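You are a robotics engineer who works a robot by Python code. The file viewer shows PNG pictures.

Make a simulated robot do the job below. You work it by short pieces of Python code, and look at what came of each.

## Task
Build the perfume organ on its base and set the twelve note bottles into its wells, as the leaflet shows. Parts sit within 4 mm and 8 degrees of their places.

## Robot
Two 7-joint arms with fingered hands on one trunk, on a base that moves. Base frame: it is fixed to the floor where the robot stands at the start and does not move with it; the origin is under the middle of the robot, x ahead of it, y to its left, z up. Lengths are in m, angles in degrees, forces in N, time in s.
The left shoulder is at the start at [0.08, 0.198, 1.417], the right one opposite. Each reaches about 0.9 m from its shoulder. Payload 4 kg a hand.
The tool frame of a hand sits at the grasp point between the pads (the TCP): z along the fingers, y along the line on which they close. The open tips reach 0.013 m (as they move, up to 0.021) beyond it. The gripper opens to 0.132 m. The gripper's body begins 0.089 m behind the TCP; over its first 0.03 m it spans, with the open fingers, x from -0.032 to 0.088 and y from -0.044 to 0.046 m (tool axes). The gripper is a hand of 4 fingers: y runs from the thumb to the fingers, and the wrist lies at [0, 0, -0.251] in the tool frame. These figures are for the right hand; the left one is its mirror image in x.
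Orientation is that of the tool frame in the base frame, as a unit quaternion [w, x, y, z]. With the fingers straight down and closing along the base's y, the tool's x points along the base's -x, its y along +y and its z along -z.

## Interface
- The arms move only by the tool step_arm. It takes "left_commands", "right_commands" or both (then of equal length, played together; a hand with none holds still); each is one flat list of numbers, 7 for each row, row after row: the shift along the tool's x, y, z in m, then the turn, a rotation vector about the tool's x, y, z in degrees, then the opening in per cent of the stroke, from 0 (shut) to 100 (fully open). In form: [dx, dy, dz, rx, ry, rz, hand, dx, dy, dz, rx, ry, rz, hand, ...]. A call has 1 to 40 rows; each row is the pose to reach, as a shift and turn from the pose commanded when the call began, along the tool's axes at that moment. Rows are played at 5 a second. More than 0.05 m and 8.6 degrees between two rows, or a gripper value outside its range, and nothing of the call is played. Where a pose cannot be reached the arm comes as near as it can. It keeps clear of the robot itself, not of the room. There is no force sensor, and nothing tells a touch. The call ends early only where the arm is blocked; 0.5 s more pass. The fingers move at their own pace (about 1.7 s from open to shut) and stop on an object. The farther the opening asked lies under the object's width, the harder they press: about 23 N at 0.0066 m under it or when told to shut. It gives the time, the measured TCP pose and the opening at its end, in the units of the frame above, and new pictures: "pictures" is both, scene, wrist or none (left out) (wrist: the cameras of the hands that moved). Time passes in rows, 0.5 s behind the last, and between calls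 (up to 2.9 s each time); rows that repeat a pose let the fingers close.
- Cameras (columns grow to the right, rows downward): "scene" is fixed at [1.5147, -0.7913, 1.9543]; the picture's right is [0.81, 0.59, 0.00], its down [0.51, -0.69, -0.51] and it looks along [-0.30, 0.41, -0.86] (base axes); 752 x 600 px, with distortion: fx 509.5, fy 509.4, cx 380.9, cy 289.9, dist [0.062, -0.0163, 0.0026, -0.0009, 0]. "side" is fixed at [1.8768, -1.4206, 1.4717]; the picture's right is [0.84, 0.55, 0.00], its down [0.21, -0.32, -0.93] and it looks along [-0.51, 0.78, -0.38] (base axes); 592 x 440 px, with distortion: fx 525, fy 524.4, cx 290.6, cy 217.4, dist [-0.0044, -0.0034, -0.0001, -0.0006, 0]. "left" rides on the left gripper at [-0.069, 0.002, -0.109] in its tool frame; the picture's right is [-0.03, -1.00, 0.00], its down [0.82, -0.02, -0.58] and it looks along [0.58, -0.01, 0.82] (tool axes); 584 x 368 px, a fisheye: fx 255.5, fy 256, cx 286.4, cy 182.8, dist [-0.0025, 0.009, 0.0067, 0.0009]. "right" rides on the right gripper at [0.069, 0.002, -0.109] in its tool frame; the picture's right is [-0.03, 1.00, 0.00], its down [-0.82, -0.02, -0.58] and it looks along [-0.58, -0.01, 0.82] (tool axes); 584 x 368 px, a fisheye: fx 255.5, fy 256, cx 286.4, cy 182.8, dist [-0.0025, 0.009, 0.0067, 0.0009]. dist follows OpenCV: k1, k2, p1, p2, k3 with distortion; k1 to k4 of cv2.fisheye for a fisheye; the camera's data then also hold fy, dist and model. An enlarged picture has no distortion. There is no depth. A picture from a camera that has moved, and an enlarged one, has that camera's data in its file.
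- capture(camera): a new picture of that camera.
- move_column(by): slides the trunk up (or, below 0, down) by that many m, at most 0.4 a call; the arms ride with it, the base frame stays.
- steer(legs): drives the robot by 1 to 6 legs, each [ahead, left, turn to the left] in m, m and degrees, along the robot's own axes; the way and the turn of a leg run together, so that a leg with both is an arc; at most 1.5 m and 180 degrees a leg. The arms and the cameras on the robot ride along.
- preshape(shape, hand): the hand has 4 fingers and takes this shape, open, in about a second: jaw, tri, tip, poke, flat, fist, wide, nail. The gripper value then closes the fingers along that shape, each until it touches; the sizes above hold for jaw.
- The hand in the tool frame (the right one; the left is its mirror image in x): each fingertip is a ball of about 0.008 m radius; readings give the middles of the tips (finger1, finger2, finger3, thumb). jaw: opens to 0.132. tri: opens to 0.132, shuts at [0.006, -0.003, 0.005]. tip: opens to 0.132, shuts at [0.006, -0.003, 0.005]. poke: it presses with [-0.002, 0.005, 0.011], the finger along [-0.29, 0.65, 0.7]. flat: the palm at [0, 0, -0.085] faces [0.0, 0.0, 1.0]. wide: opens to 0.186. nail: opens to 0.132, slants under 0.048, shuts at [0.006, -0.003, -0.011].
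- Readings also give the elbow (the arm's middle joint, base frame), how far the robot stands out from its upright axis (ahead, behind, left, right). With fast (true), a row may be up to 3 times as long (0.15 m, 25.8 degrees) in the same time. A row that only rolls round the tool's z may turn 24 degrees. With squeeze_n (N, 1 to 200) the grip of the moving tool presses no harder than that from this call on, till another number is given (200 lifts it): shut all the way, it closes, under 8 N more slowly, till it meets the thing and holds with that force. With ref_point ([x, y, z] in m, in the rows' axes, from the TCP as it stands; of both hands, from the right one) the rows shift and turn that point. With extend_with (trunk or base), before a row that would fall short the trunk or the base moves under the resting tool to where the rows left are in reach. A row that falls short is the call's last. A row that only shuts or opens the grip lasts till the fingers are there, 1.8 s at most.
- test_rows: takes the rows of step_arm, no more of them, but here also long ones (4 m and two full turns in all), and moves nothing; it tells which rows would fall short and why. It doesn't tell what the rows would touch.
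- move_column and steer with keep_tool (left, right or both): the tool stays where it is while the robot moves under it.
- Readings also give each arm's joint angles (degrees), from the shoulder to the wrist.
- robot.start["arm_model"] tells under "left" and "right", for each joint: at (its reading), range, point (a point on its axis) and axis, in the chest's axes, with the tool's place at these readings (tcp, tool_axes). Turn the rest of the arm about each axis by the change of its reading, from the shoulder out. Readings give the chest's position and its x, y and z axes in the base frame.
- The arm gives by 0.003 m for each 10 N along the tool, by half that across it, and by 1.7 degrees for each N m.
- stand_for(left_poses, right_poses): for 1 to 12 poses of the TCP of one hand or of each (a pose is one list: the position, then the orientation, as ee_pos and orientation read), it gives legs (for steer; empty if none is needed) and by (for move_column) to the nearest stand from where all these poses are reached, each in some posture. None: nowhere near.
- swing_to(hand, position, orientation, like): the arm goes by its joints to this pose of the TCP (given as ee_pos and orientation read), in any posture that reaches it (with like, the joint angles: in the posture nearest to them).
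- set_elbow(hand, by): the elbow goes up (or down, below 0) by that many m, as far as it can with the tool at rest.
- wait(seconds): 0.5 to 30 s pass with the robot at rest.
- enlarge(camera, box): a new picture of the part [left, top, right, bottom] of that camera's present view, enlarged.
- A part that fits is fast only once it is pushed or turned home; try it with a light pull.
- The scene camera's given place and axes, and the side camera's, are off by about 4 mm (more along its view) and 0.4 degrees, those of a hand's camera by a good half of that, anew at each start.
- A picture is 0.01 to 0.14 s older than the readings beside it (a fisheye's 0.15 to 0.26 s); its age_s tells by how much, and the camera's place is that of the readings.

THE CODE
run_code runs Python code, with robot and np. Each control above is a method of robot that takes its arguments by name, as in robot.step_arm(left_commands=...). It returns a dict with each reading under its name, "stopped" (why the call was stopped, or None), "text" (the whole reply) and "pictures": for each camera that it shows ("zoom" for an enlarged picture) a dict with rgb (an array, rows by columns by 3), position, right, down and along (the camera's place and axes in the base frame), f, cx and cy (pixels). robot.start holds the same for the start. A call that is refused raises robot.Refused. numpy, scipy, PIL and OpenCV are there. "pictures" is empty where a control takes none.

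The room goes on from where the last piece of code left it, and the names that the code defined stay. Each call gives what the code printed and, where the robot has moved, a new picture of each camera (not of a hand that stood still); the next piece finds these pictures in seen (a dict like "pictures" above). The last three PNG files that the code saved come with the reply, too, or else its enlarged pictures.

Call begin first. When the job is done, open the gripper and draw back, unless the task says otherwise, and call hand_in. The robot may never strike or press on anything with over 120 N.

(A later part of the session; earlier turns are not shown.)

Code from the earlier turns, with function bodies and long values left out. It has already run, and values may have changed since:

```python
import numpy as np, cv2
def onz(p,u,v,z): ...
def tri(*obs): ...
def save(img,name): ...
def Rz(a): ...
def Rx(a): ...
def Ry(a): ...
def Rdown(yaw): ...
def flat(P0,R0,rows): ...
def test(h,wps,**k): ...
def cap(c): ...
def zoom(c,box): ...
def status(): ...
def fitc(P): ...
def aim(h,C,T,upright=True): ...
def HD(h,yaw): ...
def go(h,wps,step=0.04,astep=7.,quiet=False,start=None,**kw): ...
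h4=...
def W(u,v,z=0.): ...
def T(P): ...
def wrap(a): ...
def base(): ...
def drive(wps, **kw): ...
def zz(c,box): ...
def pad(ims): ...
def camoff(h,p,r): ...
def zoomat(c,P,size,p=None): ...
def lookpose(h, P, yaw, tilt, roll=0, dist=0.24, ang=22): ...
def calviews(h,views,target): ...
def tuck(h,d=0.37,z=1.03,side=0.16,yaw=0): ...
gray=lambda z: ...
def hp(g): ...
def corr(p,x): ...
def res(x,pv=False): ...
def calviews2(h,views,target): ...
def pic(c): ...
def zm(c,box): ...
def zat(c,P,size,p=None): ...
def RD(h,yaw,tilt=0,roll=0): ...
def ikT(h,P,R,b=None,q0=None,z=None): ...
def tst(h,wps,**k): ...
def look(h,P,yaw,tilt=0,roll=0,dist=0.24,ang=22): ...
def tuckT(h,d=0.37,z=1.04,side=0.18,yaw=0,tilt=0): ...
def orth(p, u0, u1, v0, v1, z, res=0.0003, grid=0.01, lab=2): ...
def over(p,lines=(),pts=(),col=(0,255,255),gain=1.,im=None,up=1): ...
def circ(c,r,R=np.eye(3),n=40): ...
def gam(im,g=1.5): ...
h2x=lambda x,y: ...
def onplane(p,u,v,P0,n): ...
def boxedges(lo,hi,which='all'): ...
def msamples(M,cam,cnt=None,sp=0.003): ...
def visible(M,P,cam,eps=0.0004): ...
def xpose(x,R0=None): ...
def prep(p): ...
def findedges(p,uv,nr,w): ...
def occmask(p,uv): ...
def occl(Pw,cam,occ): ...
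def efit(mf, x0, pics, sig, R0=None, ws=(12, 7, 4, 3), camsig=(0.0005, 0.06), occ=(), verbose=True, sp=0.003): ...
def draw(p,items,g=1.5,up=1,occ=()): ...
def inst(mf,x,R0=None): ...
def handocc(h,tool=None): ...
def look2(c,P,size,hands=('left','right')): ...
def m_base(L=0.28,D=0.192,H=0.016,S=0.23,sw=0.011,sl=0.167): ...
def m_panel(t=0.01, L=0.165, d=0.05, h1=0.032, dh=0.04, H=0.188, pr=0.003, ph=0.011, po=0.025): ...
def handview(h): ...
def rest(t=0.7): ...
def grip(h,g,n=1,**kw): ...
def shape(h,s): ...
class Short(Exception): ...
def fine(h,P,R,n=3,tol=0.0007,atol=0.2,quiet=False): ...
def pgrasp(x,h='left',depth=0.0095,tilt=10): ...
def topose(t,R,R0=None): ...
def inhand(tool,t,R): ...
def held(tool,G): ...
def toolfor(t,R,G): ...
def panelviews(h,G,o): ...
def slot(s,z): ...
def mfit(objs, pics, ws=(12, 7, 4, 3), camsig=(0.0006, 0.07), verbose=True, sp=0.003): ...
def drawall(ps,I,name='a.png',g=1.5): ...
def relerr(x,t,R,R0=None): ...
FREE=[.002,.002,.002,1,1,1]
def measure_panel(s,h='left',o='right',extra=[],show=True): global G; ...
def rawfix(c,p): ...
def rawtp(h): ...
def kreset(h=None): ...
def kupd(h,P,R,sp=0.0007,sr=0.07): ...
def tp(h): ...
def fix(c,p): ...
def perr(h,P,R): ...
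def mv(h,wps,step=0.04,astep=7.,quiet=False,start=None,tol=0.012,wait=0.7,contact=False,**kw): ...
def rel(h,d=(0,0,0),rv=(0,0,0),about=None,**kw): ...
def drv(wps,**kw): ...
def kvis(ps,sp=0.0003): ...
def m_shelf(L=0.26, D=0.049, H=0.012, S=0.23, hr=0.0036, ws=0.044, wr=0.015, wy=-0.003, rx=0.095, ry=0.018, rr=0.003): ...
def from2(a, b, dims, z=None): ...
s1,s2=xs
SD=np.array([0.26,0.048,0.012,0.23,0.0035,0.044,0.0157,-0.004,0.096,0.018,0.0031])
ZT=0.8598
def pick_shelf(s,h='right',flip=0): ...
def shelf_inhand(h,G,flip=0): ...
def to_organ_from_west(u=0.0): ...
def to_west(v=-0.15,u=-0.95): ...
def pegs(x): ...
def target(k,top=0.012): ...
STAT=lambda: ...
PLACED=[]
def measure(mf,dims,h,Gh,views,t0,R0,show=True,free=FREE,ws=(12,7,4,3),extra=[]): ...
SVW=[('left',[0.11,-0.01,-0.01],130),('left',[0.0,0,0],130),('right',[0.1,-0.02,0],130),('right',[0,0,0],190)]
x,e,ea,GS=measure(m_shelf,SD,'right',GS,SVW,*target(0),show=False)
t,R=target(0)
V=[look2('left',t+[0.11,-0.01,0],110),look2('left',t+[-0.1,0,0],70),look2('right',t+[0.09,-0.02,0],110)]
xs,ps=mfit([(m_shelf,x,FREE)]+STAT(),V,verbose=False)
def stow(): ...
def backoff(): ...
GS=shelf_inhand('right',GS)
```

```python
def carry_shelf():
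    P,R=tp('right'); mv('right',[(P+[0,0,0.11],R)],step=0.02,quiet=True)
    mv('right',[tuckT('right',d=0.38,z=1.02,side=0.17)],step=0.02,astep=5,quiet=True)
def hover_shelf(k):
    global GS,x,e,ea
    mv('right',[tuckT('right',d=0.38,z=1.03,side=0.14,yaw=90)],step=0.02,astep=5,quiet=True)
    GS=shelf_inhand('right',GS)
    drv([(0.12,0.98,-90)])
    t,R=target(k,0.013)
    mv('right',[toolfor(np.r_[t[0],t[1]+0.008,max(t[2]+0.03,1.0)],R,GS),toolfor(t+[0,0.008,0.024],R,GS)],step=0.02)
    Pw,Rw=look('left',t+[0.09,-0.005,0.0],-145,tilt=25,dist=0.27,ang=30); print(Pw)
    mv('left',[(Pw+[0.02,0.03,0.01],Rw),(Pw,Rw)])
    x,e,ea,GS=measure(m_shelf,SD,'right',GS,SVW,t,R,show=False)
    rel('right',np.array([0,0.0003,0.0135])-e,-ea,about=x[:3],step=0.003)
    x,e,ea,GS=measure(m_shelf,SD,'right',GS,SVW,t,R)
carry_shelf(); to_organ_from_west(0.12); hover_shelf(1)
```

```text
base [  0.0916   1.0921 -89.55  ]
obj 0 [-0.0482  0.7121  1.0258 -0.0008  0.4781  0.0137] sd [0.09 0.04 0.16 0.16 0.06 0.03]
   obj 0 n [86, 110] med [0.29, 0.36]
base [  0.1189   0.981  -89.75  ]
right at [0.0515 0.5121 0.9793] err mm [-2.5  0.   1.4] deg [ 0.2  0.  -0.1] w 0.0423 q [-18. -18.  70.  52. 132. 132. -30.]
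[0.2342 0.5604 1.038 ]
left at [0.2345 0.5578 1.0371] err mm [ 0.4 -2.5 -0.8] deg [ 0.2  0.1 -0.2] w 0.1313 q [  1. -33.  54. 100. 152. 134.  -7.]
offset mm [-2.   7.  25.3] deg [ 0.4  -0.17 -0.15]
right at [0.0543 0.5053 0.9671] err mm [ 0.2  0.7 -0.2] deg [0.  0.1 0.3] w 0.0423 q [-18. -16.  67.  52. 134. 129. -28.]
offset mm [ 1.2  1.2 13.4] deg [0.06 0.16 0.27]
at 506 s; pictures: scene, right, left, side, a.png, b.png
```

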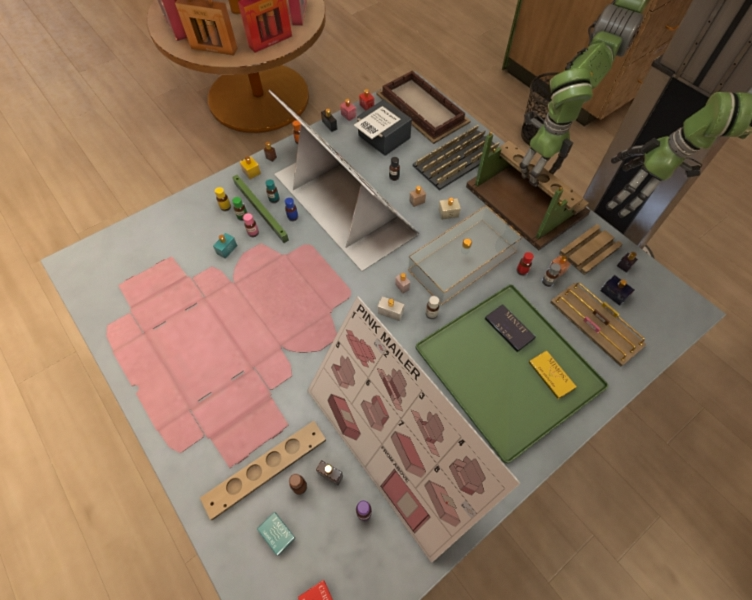

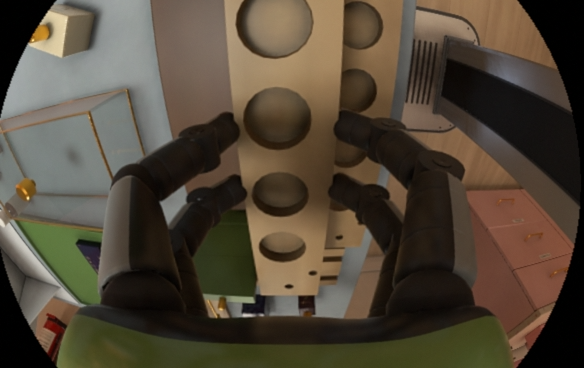

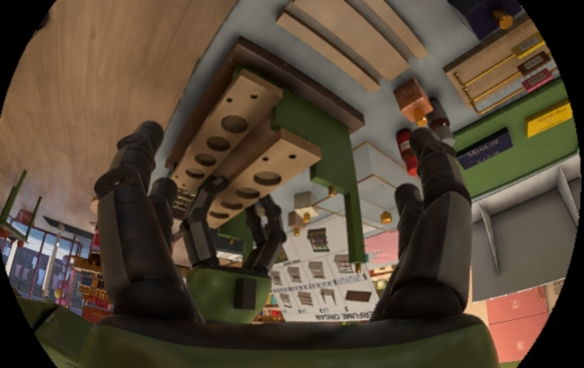

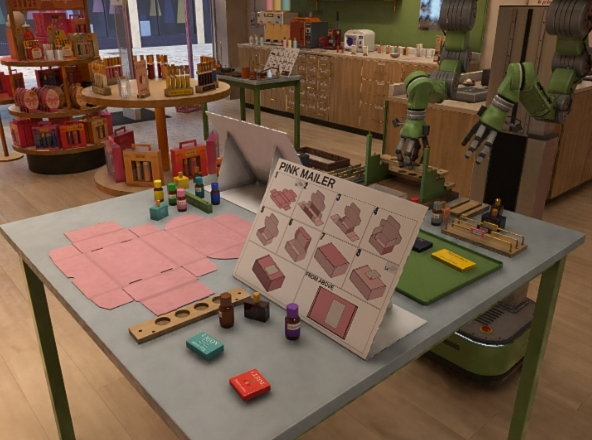

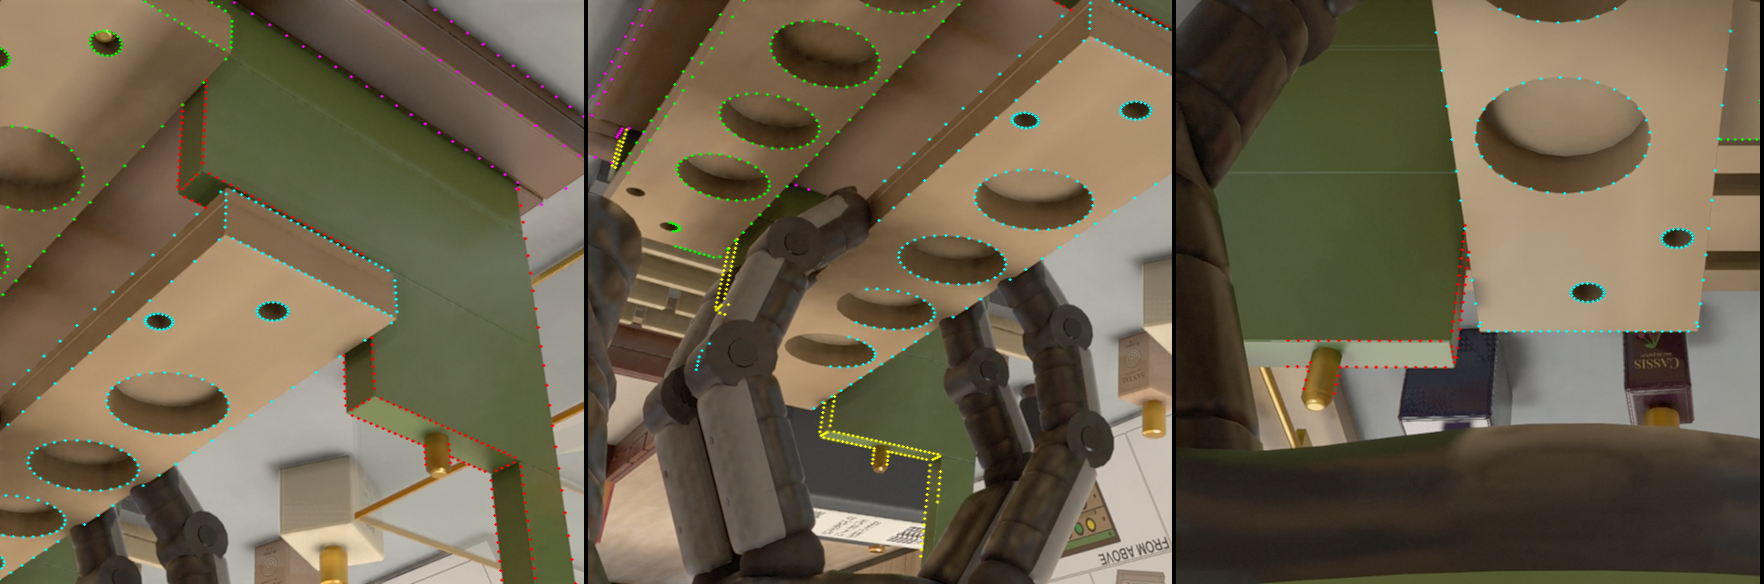

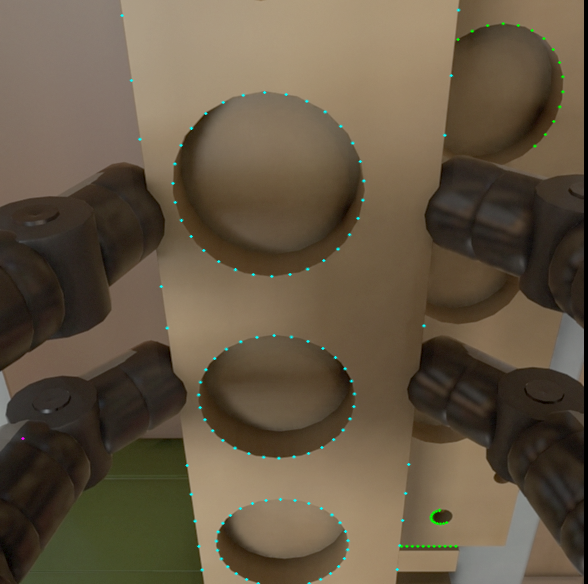

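```python
def servo(mf,dims,h,Gh,views,t,R,z,n=5,tol=0.0004,atol=0.12,gain=0.75,x=None,e=None,ea=None,**k):
    for i in range(n):
        if x is None: x,e,ea,Gh=measure(mf,dims,h,Gh,views,t,R,show=False,**k)
        if np.linalg.norm(e[:2])<tol and abs(ea[2])<atol and abs(ea[1])<0.35 and abs(ea[0])<0.8 and abs(e[2]-z)<0.0012: break
        rel(h,(np.array([0,0,z])-e)*gain,-ea*gain,about=x[:3],step=0.003,quiet=True)
        x,e,ea,Gh=measure(mf,dims,h,Gh,views,t,R,show=False,**k)
    return x,e,ea,Gh
def seat_shelf(k):
    global GS,x,e,ea
    t,R=target(k,0.013)
    x,e,ea,GS=servo(m_shelf,SD,'right',GS,SVW,t,R,0.013,x=x,e=e,ea=ea)
    rel('right',[0,0,0.0055-e[2]],step=0.002,contact=True)
    x,e,ea,GS=measure(m_shelf,SD,'right',GS,SVW,t,R)
    if e[2]>0.007 or abs(ea[1])>0.7: print('NOT IN'); return False
    rel('right',[-e[0]*.5,-e[1]*.5,-e[2]-0.002],step=0.002,contact=True)
    x,e,ea,GS=measure(m_shelf,SD,'right',GS,SVW,t,R,show=False)
    if e[2]>0.0012: print('NOT DOWN'); return False
    rel('right',[0,0,0.0015],step=0.002,contact=True,quiet=True)
    print(grip('right',48)[0]); kreset('right')
    rel('right',[0,0.0,0.04],step=0.01,quiet=True); P,Rr=tp('right'); mv('right',[([0.02,0.61,1.04],Rr)],quiet=True)
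    V=[look2('left',t+[0.11,-0.01,0],110),look2('left',t+[-0.1,0,0],70),look2('right',t+[-0.1,0,0],110)]
    xs,ps=mfit([(m_shelf,x,FREE)]+STAT(),V,verbose=False); print(relerr(xs[0],t,R)); PLACED.append((m_shelf,xs[0]))
    save(pad([gam(p['rgb'],1.3) for p in ps]),'a.png'); return True
seat_shelf(1)
```

```text
offset mm [-0.5 -0.6 13.7] deg [-0.27 -0.21 -0.13]
offset mm [ 0.3 -0.7 13.9] deg [ 0.04  0.11 -0.11]
offset mm [ 0.3  0.2 13.1] deg [-0.1  -0.13  0.11]
right at [0.0536 0.5046 0.9591] err mm [-0.6  0.4 -0.2] deg [-0. -0.  0.] w 0.0425 q [-18. -15.  66.  52. 135. 128. -27.]
offset mm [0.4 0.7 5.5] deg [-0.06 -0.02  0.03]
right at [0.0544 0.5049 0.9538] err mm [0.4 1.  2. ] deg [-0.  -0.1  0. ] w 0.0425 q [-18. -14.  64.  52. 136. 126. -26.]
offset mm [0.2 0.  0.2] deg [-0.07 -0.01  0.06]
0.0632
(array([0.0001, 0.    , 0.0001]), array([0.0062, 0.0562, 0.0664]))
at 521 s; pictures: scene, right, side, b.png, a.png
```

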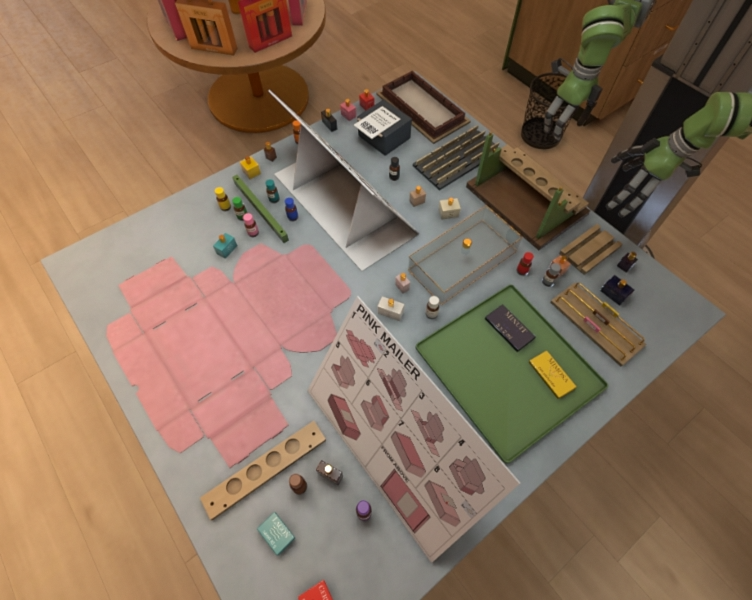

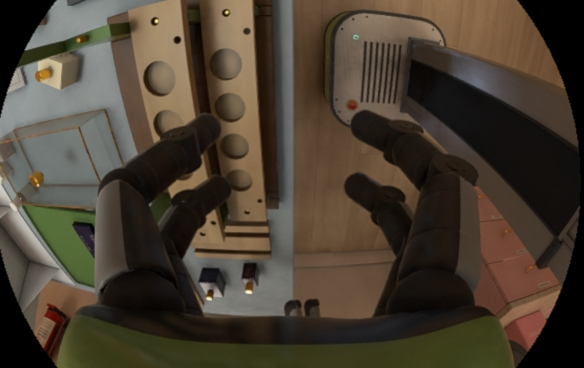

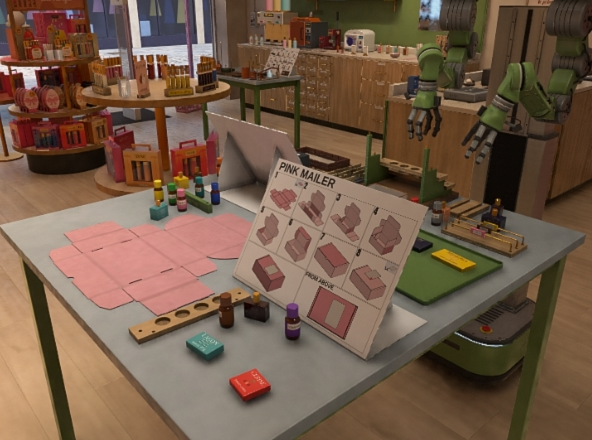

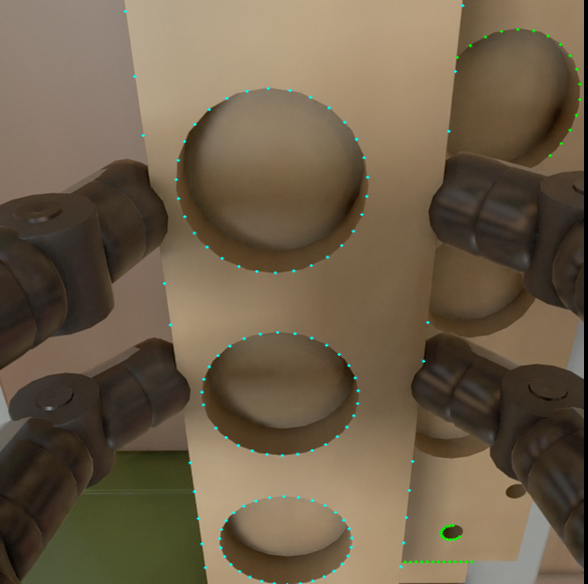

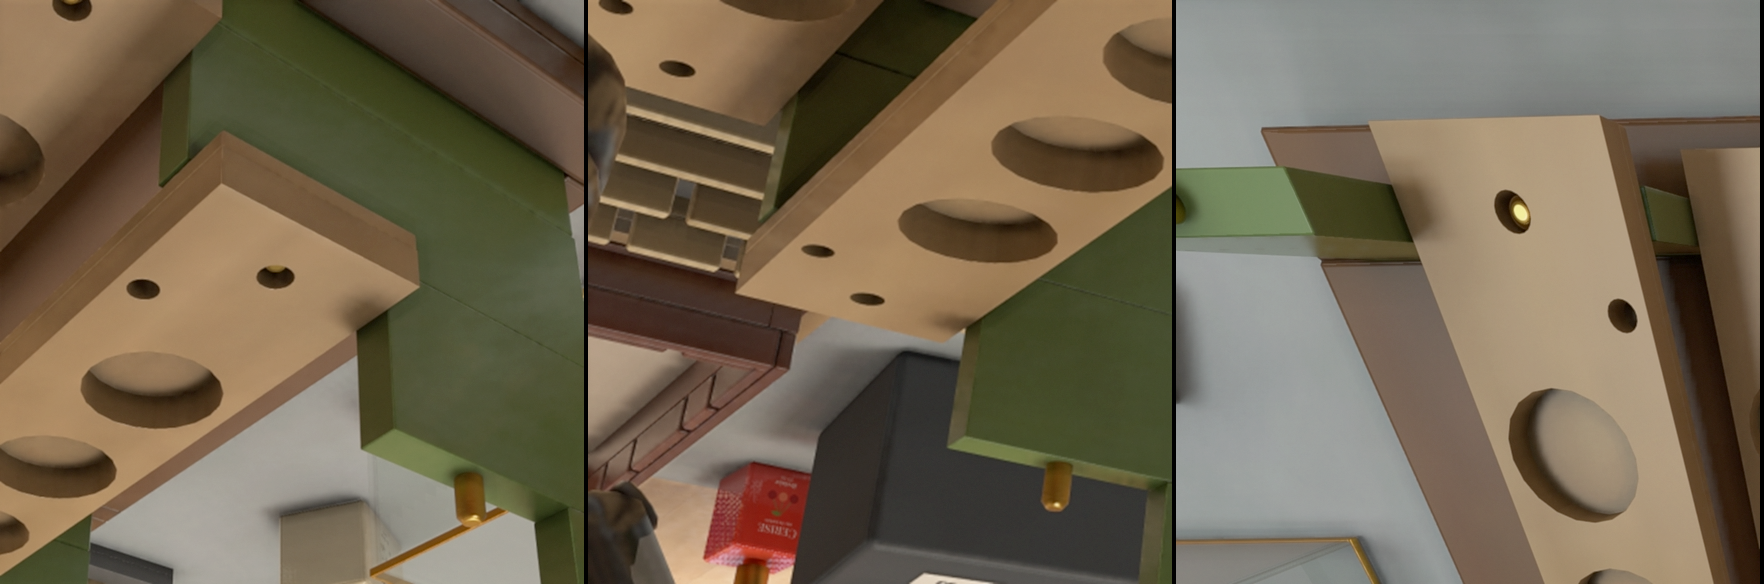

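```python
backoff(); stow(); drv([(0.55,1.09,-90)])
mv('left',[tuckT('left',d=0.42,z=1.08,side=0.16,tilt=30,yaw=20)],quiet=True)
p=pic('left'); save(orth(p,0.3,2.6,-1.8,1.6,0.0,res=0.004,grid=0.2,lab=1),'a.png')
```

```text
base [  0.1234   1.0916 -89.75  ]
base [  0.5411   1.0883 -89.75  ]
at 538 s; pictures: scene, right, left, side, a.png
```

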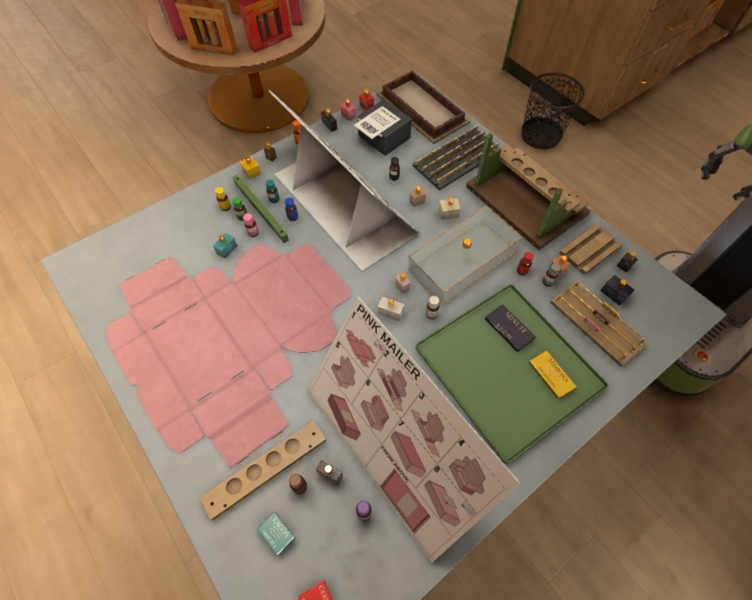

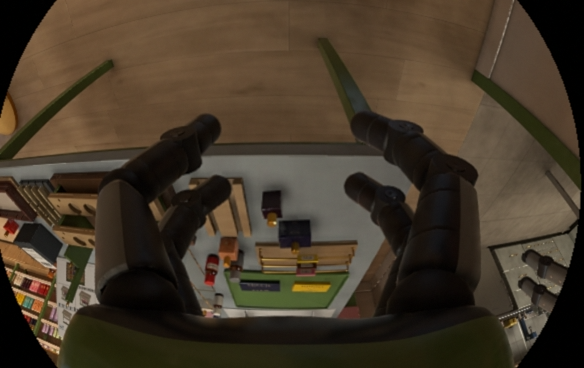

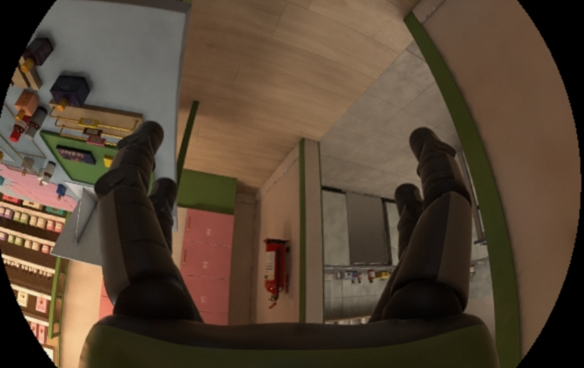

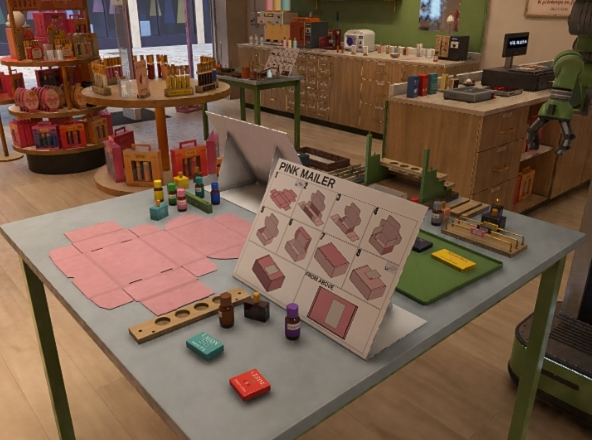

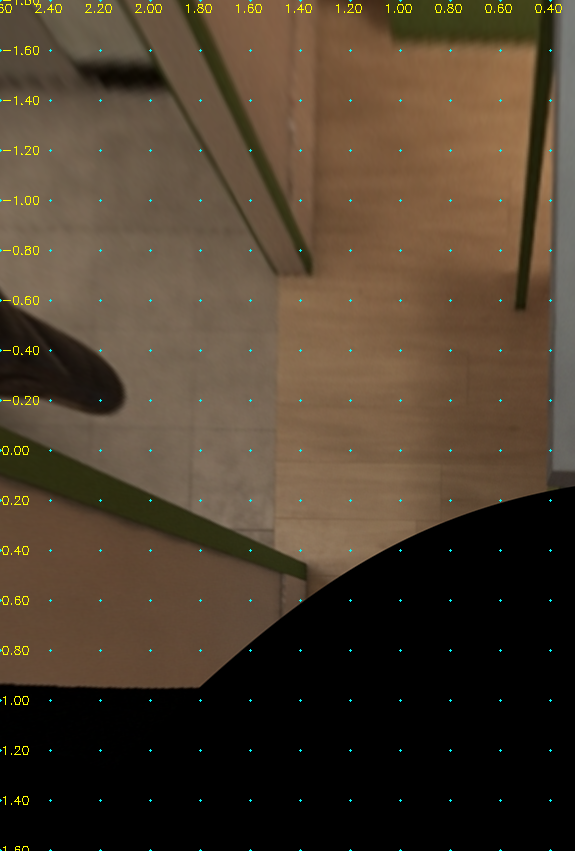

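```python
def route(pts,maxleg=0.8):
    for w in pts:
        if w[2] is not None and abs(wrap(w[2]-base()[2]))>0.7:
            if not drive([(None,None,w[2])]): raise Short('drive stopped')
        for i in range(6):
            b=base(); d=np.array(w[:2])-b[:2]; L=np.linalg.norm(d)
            if L<0.03 and i>0 or L<0.005: break
            n=int(np.ceil(L/maxleg)); q=b[:2]+d/n
            hd=w[2] if w[2] is not None and abs(wrap(w[2]-b[2]))>2 else None
            if not drive([(q[0],q[1],hd)]): raise Short('drive stopped')
    rest(0.9); kreset(); print('base',base())
h4=h4.replace("print('base',base()); return True","return True"); exec(h4)
mv('left',[tuckT('left',d=0.34,z=1.04,side=0.16,tilt=10)],quiet=True)
route([(-0.98,1.08,-90),(-0.98,-1.08,-90),(-0.6,-1.08,0),(0.08,-1.08,0),(0.08,-0.98,90)])
SV=[]
for tgt,yaw,tilt in [([0.22,-0.43,0.87],90,0),([0.26,-0.42,0.87],40,10)]:
    P,R=look('right',tgt,yaw,tilt,dist=0.28,ang=20); print(P,ikT('right',P,R))
    mv('right',[(P,R)],quiet=True)
    SV+=[look2('right',np.array([0.22,-0.44,0.87])+[0,d,0],150) for d in (-0.06,0.06)]
s3=np.r_[0.197,-0.445,0.8725,0,0,-93,SD]
drawall(SV,[inst(m_shelf,s3)],g=1.1)
```

```text
base [ 0.0792 -0.9813 90.05  ]
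[ 0.2216 -0.4595  1.0248] (array([ -7.,   2.,  48.,  66., 111., 158.,  29.]), np.float64(0.0), np.float64(0.0))
[ 0.2182 -0.4572  1.0174] (array([-12.,  -1.,  42.,  75., 112., 145.,  90.]), np.float64(0.0), np.float64(0.0))
at 588 s; pictures: scene, right, left, side, a.png, b.png
```

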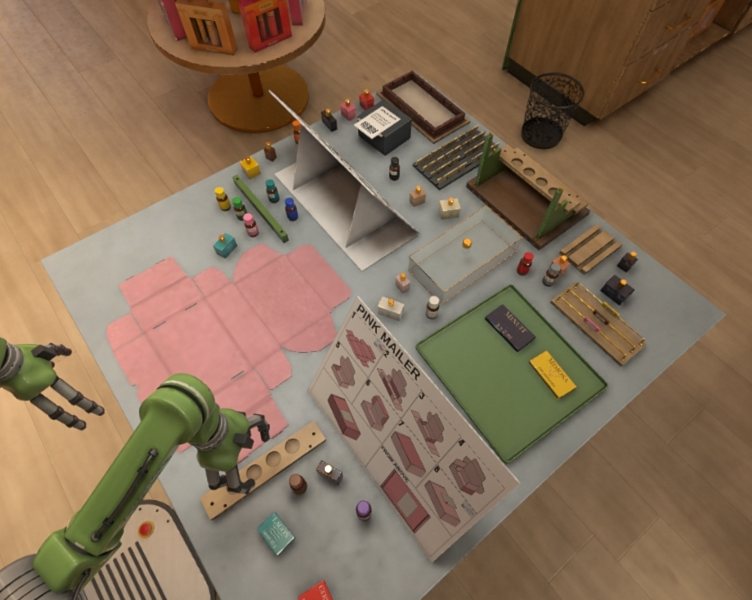

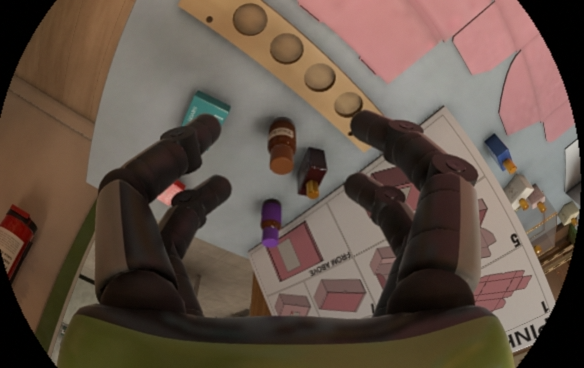

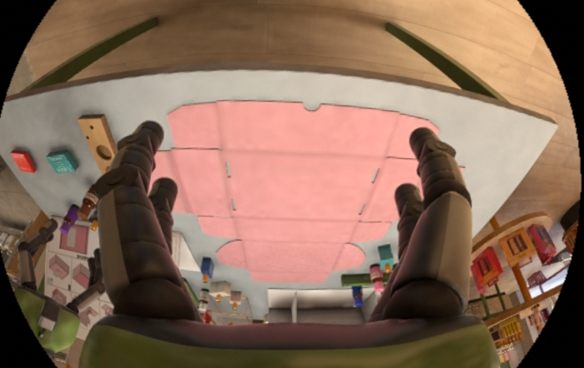

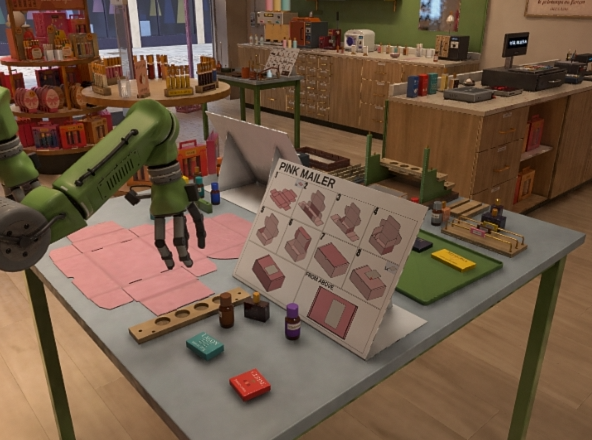

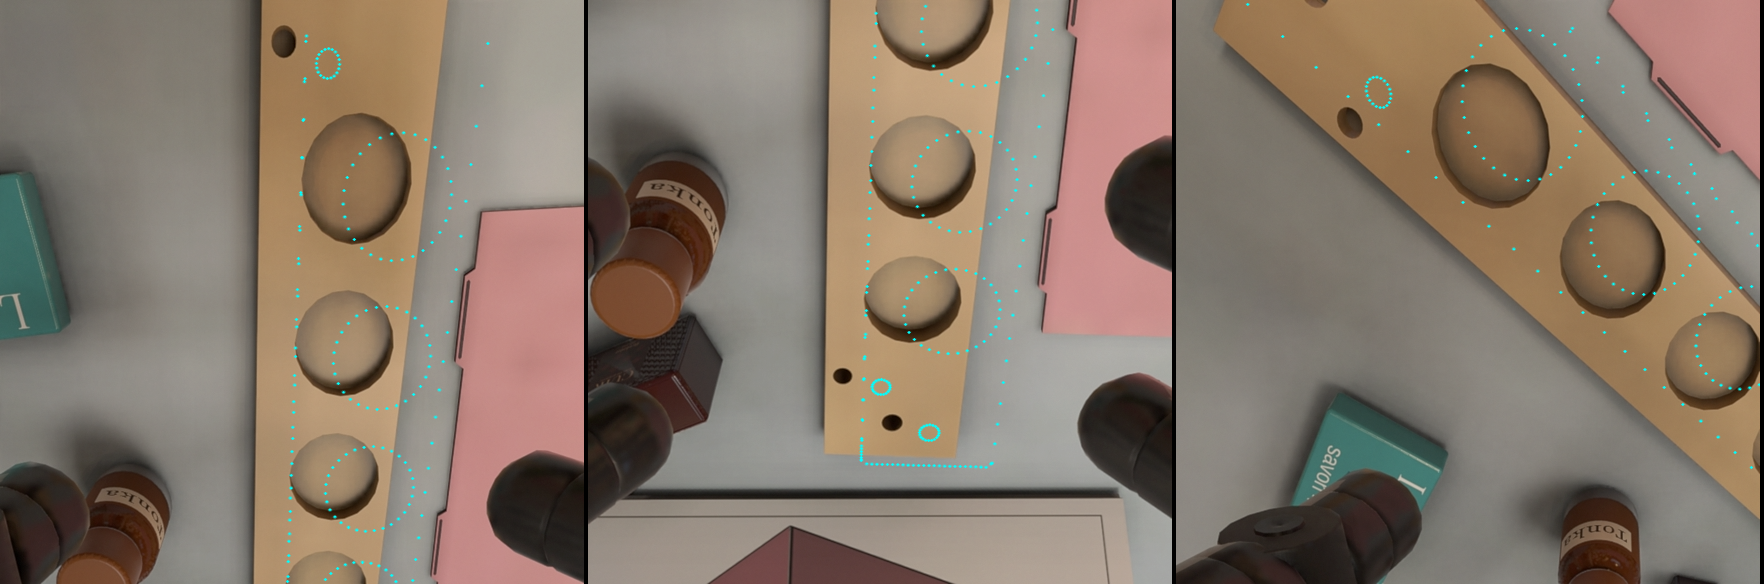

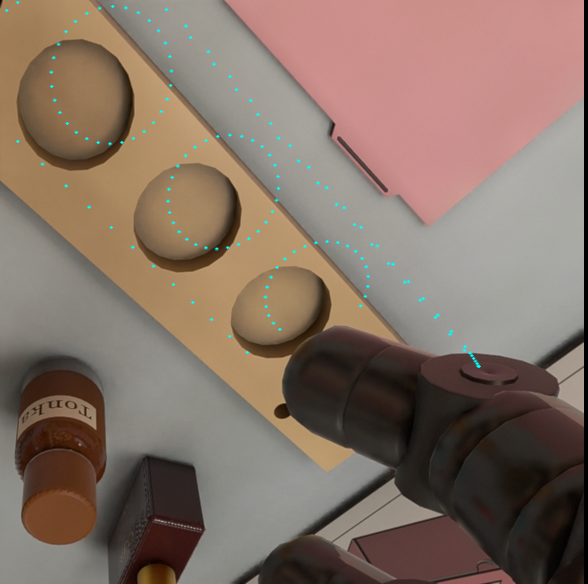

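```python
a,b=onz(SV[1],255,376,0.8725),onz(SV[0],284,42,0.8725); s3=from2(a,b,SD); s3[:3]-=Rz(s3[5])@[0,0.018,0]
xs,ps=mfit([(m_shelf,s3,[.002,.002,.001,0,0,1])],SV,ws=(10,6,4,3)); s3=xs[0]
top,er=tri((ps[1],44,298),(ps[3],59,513)); print(top,er)
def m_bottle(rb=0.0145,hb=0.042,rc=0.011,h0=0.052,H=0.072):
    return dict(cyl=[((0,0,0.002),(0,0,hb),rb),((0,0,h0),(0,0,H),rc)],circ=[((0,0,H),rc-0.0003)],vcyl=[((0,0),rb,0,hb),((0,0),rc,hb,H)])
bb=np.r_[top[:2],ZT,0,0,0,0.0145,0.042,0.011,0.052,top[2]-ZT]
BV2=[look2('right',top-[0,0,0.03],90)]
xs,ps2=mfit([(m_bottle,bb,[.002,.002,0,0,0,0,.002,0,.002,0,.003]),(m_shelf,s3,None)],[SV[1],SV[3],SV[0]]+BV2,ws=(10,6,4,3)); bb=xs[0]
drawall([ps2[0],ps2[1],ps2[3]],[inst(m_bottle,bb),inst(m_shelf,s3)],g=1.3)
print((bb[:3]-s3[:3])@Rz(s3[5]))
```

```text
obj 0 [  0.209   -0.449    0.8724   0.       0.     -93.4648] sd [0.47 0.46 0.41 0.06]
   obj 0 n [161, 173, 160, 123] med [0.22, 0.13, 0.18, 0.14]
[ 0.2839 -0.4127  0.9238] [0.0002, 0.0002]
obj 0 [ 0.2821 -0.4143  0.8598  0.      0.      0.      0.0151  0.042   0.0114  0.052   0.0687] sd [0.24 0.24 0.06 0.05 0.45]
   obj 0 n [36, 66, 17, 66] med [0.83, 0.3, 0.38, 0.27]
   obj 1 n [173, 123, 161, 4] med [0.13, 0.13, 0.23, 0.03]
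[-0.039   0.0709 -0.0126]
at 588 s; pictures: a.png
```

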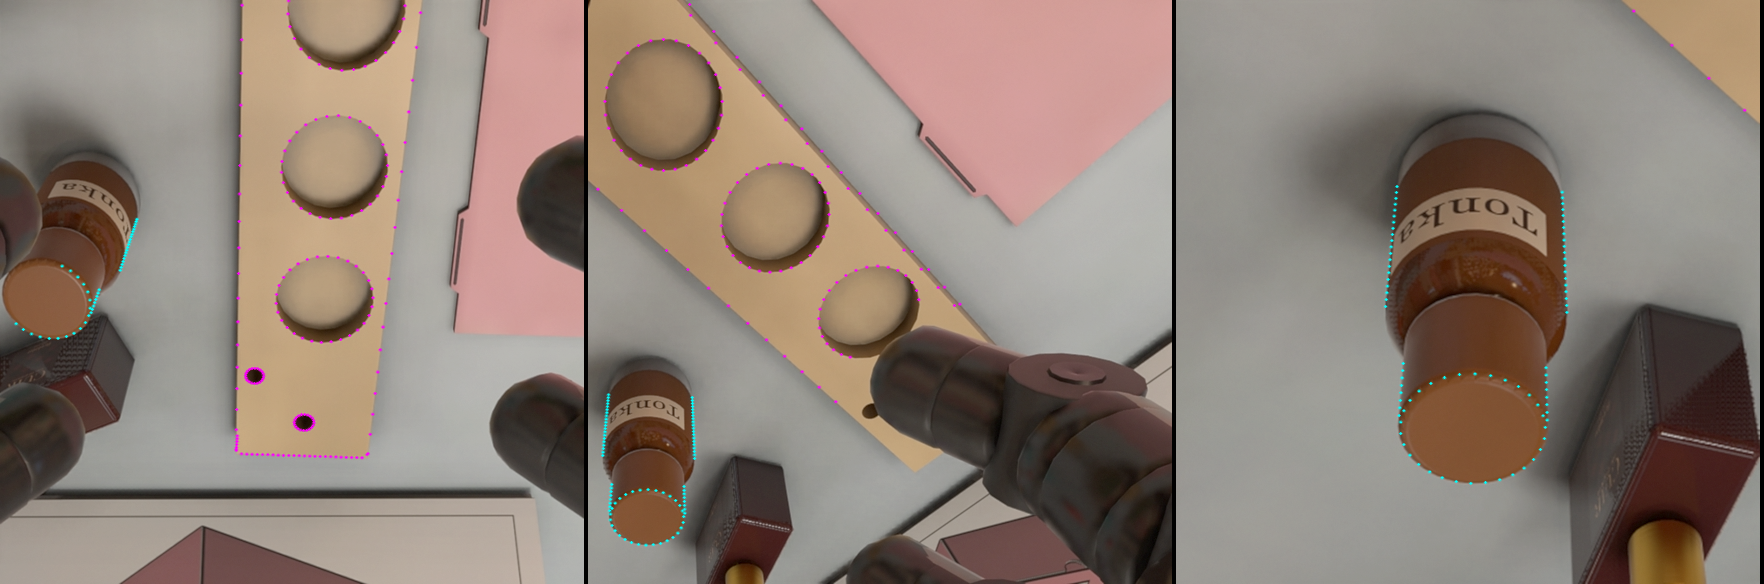

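```python
BOT={'brown':bb[:3].copy()}
def pick_shelf(s,h='right',dx=0.0):
    t,R=xpose(s); Rg=R@RD(h,0); Pg=np.r_[(t+R@[dx,0,0])[:2],ZT+0.0137]
    P,Rn=tp(h)
    mv(h,[(Pg+[0,0,0.13],RD(h,110),46),(Pg+[0,0,0.13],RD(h,190)),(Pg+[0,0,0.13],Rg)],quiet=True)
    mv(h,[(Pg+[0,0,0.07],Rg)],step=0.02)
    V=[look2(h,t+R@[0.0,0,0],150,hands=(h,)),look2(h,t+R@[0.1,0,0],100,hands=(h,))]
    xs,ps=mfit([(m_shelf,s,None)],V,camsig=(0.0015,0.1),ws=(14,8,4,3)); print('pose corr',np.round((ps[0]['tool'][0]-tp(h)[0])*1000,1)); kvis(ps)
    mv(h,[(Pg+[0,0,0.01],Rg)],step=0.01)
    mv(h,[(Pg,Rg)],step=0.005,contact=True)
    print(grip(h,0,squeeze_n=18))
    G=inhand(tp(h),t,R)
    rel(h,[0,0,0.03],step=0.005)
    return G
t,R=xpose(s3); print(ikT('right',np.r_[t[:2],0.88],R@RD('right',0),q0=[-7,2,30,66,130,130,-140]),ikT('right',np.r_[t[:2],1.0],R@RD('right',0),q0=[-7,2,30,66,130,130,-140]))
GS=pick_shelf(s3,dx=0.018); GS=shelf_inhand('right',GS); print(GS)
```

```text
(array([  -8.,   10.,   21.,   62.,  142.,  115., -116.]), np.float64(0.0), np.float64(0.0)) (array([  -8.,    5.,   41.,   66.,  122.,  145., -136.]), np.float64(0.0), np.float64(0.0))
right at [ 0.2088 -0.4656  0.9434] err mm [ 0.9  1.3 -0.1] deg [ 0.2 -0.  -0.1] w 0.0605 q [  -9.  -10.   65.   41.  141.  117. -117.]
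   obj 0 n [107, 108] med [0.28, 0.34]
pose corr [-2.  -0.6 -1. ]
right at [ 0.2112 -0.468   0.8828] err mm [ 3.3 -1.1 -0.7] deg [-0.2  0.3 -0.1] w 0.0605 q [  -8.   -6.   54.   39.  146.  107. -112.]
right at [ 0.2092 -0.4671  0.8743] err mm [ 1.3 -0.2  0.8] deg [ 0.2 -0.  -0.1] w 0.0605 q [  -9.   -5.   53.   39.  147.  105. -110.]
(0.0425, [[0.0189, 0.0304, 0.005], [-0.0186, 0.0303, 0.005], [-0.0178, -0.0282, 0.0052], [0.0184, -0.0277, 0.005]])
right at [ 0.2094 -0.4672  0.9036] err mm [ 1.6 -0.2  0.1] deg [ 0.1 -0.1 -0. ] w 0.0425 q [  -9.   -7.   58.   40.  144.  111. -113.]
obj 0 [  0.2105  -0.4487   0.9017  -0.5404  -0.2618 -93.7145] sd [0.04 0.07 0.13 0.14 0.14 0.03]
   obj 0 n [81, 105] med [0.28, 0.39]
(array([0.0184, 0.0009, 0.0019]), array([[-0.9999, -0.0039,  0.0098],
       [-0.0038,  1.    ,  0.0041],
       [-0.0098,  0.0041, -0.9999]]))
at 606 s; pictures: scene, right, side, a.png
```

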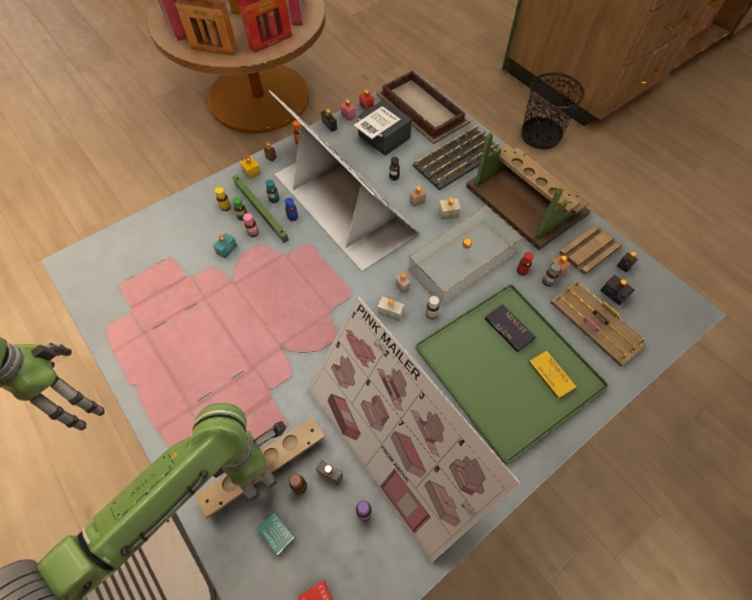

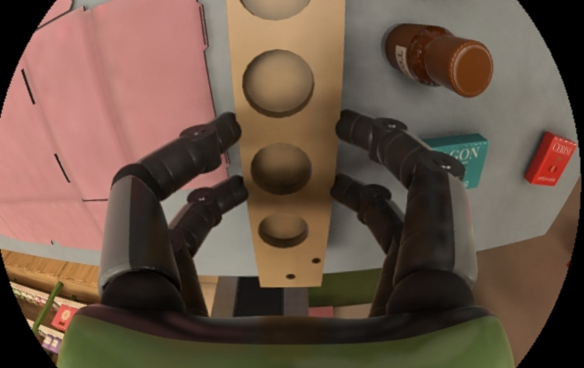

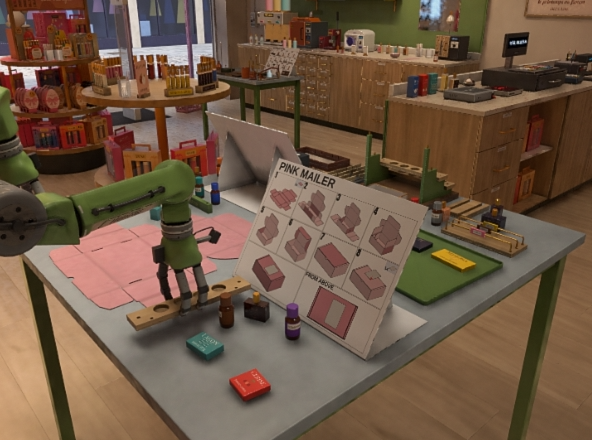

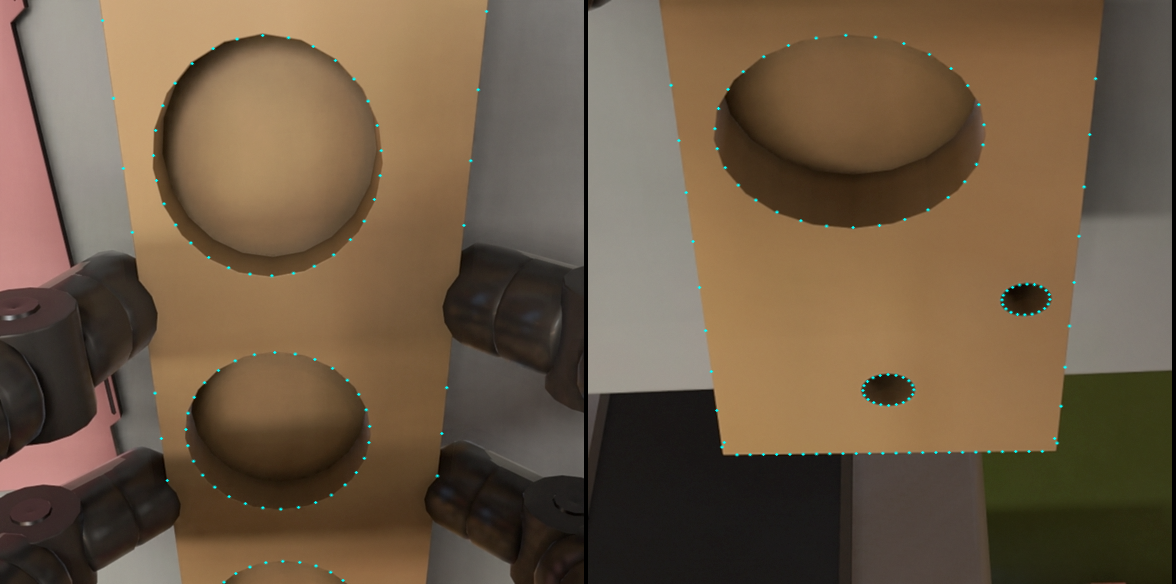

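```python
P,R=tp('right'); mv('right',[(P+[0,-0.01,0.06],R),(P+[0,-0.08,0.115],R)],step=0.02,quiet=True)
P=tuckT('right',d=0.39,z=1.02,side=0.17)[0]
mv('right',[(P,RD('right',180)),(P,RD('right',90))],step=0.02,astep=5,quiet=True)
route([(0.08,-1.1,90),(-0.6,-1.1,90),(-0.98,-1.05,90),(-0.98,-0.6,90),(-0.98,-0.5,0),(-0.98,-0.3,-90),(-0.98,1.09,-90),(0.12,1.09,-90)])
hover_shelf(2)
```

```text
base [  0.1074   1.0811 -90.65  ]
obj 0 [-0.0547  0.7047  1.0269  0.3959 -0.6783 -1.3669] sd [0.07 0.04 0.14 0.17 0.06 0.03]
   obj 0 n [77, 106] med [0.33, 0.53]
right at [0.0684 0.4594 1.0208] err mm [-1.  -2.2  3. ] deg [ 0.2 -0.3  0.1] w 0.0425 q [-19.  -1.  65.  43. 128. 136. -33.]
[0.2334 0.5106 1.0779]
left at [0.235  0.5078 1.0771] err mm [ 1.6 -2.8 -0.9] deg [ 0.2 -0.   0.1] w 0.1313 q [  1. -21.  56.  93. 145. 143. -11.]
offset mm [-0.5  5.1 26.2] deg [-0.21 -0.14 -0.03]
right at [0.0696 0.4563 1.0069] err mm [ 0.1  2.5 -0.4] deg [ 0.1  0.3 -0.1] w 0.0423 q [-19.   0.  62.  43. 129. 134. -32.]
offset mm [ 0.7  2.6 13.1] deg [0.2  0.18 0.33]
at 678 s; pictures: scene, right, left, side, a.png, b.png
```

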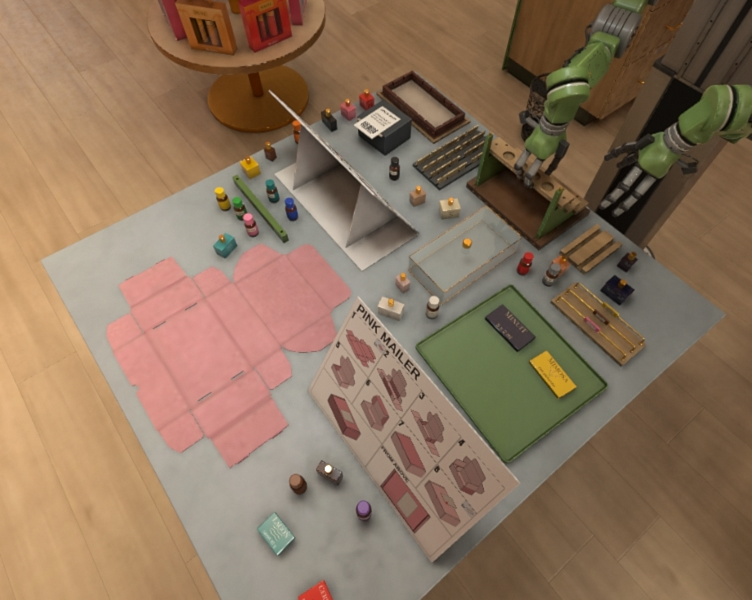

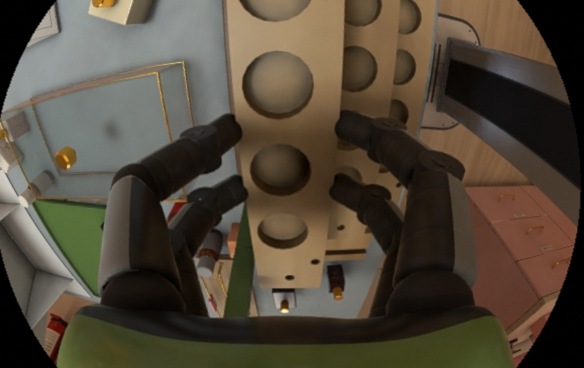

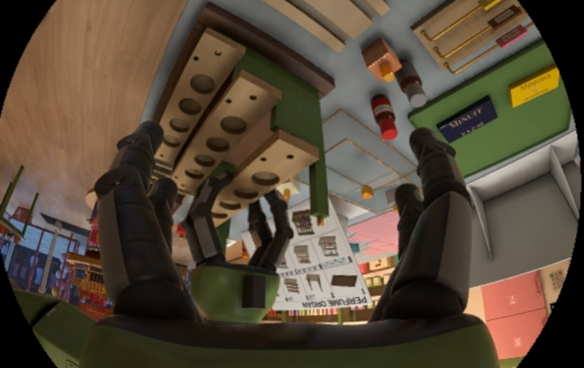

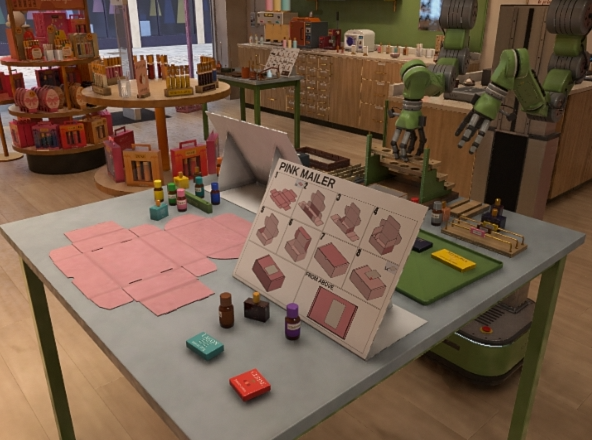

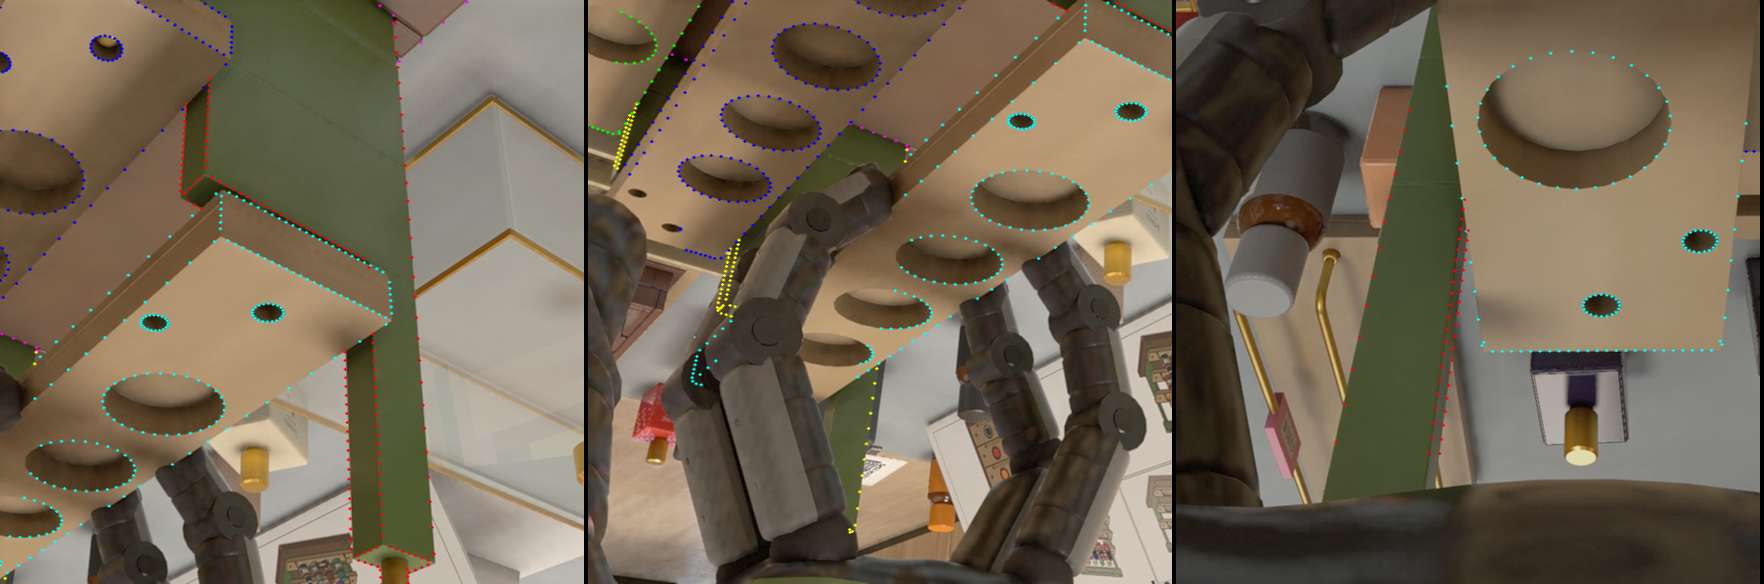

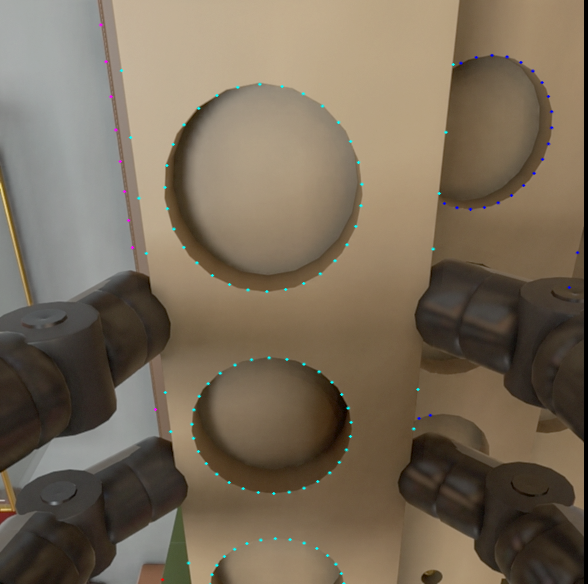

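```python
seat_shelf(2)
```

```text
offset mm [ 0.4  0.8 13.2] deg [0.16 0.2  0.27]
offset mm [ 1.6  0.3 13.1] deg [-0.06 -0.19 -0.12]
offset mm [-0.2 -0.4 13.1] deg [-0.04 -0.16 -0.13]
offset mm [ 0.5 -1.  13.1] deg [-0.31  0.13  0.02]
offset mm [-0.8 -0.8 13.2] deg [ 0.08 -0.16  0.13]
right at [0.068  0.4531 0.9994] err mm [-0.6  0.1  0.1] deg [ 0.  -0.1  0.2] w 0.0423 q [-18.   1.  60.  44. 131. 132. -31.]
offset mm [-0.6  0.1  5.6] deg [ 0.02 -0.19 -0.1 ]
right at [0.0684 0.4531 0.9937] err mm [-0.5  0.2  2. ] deg [-0.1 -0.2  0.1] w 0.0423 q [-18.   1.  59.  44. 132. 131. -30.]
offset mm [-0.  -0.5  0.2] deg [-0.07 -0.03 -0.09]
0.0635
(array([-0.0001, -0.0004,  0.0003]), array([-0.1139,  0.0721, -0.1374]))
at 696 s; pictures: scene, right, side, b.png, a.png
```

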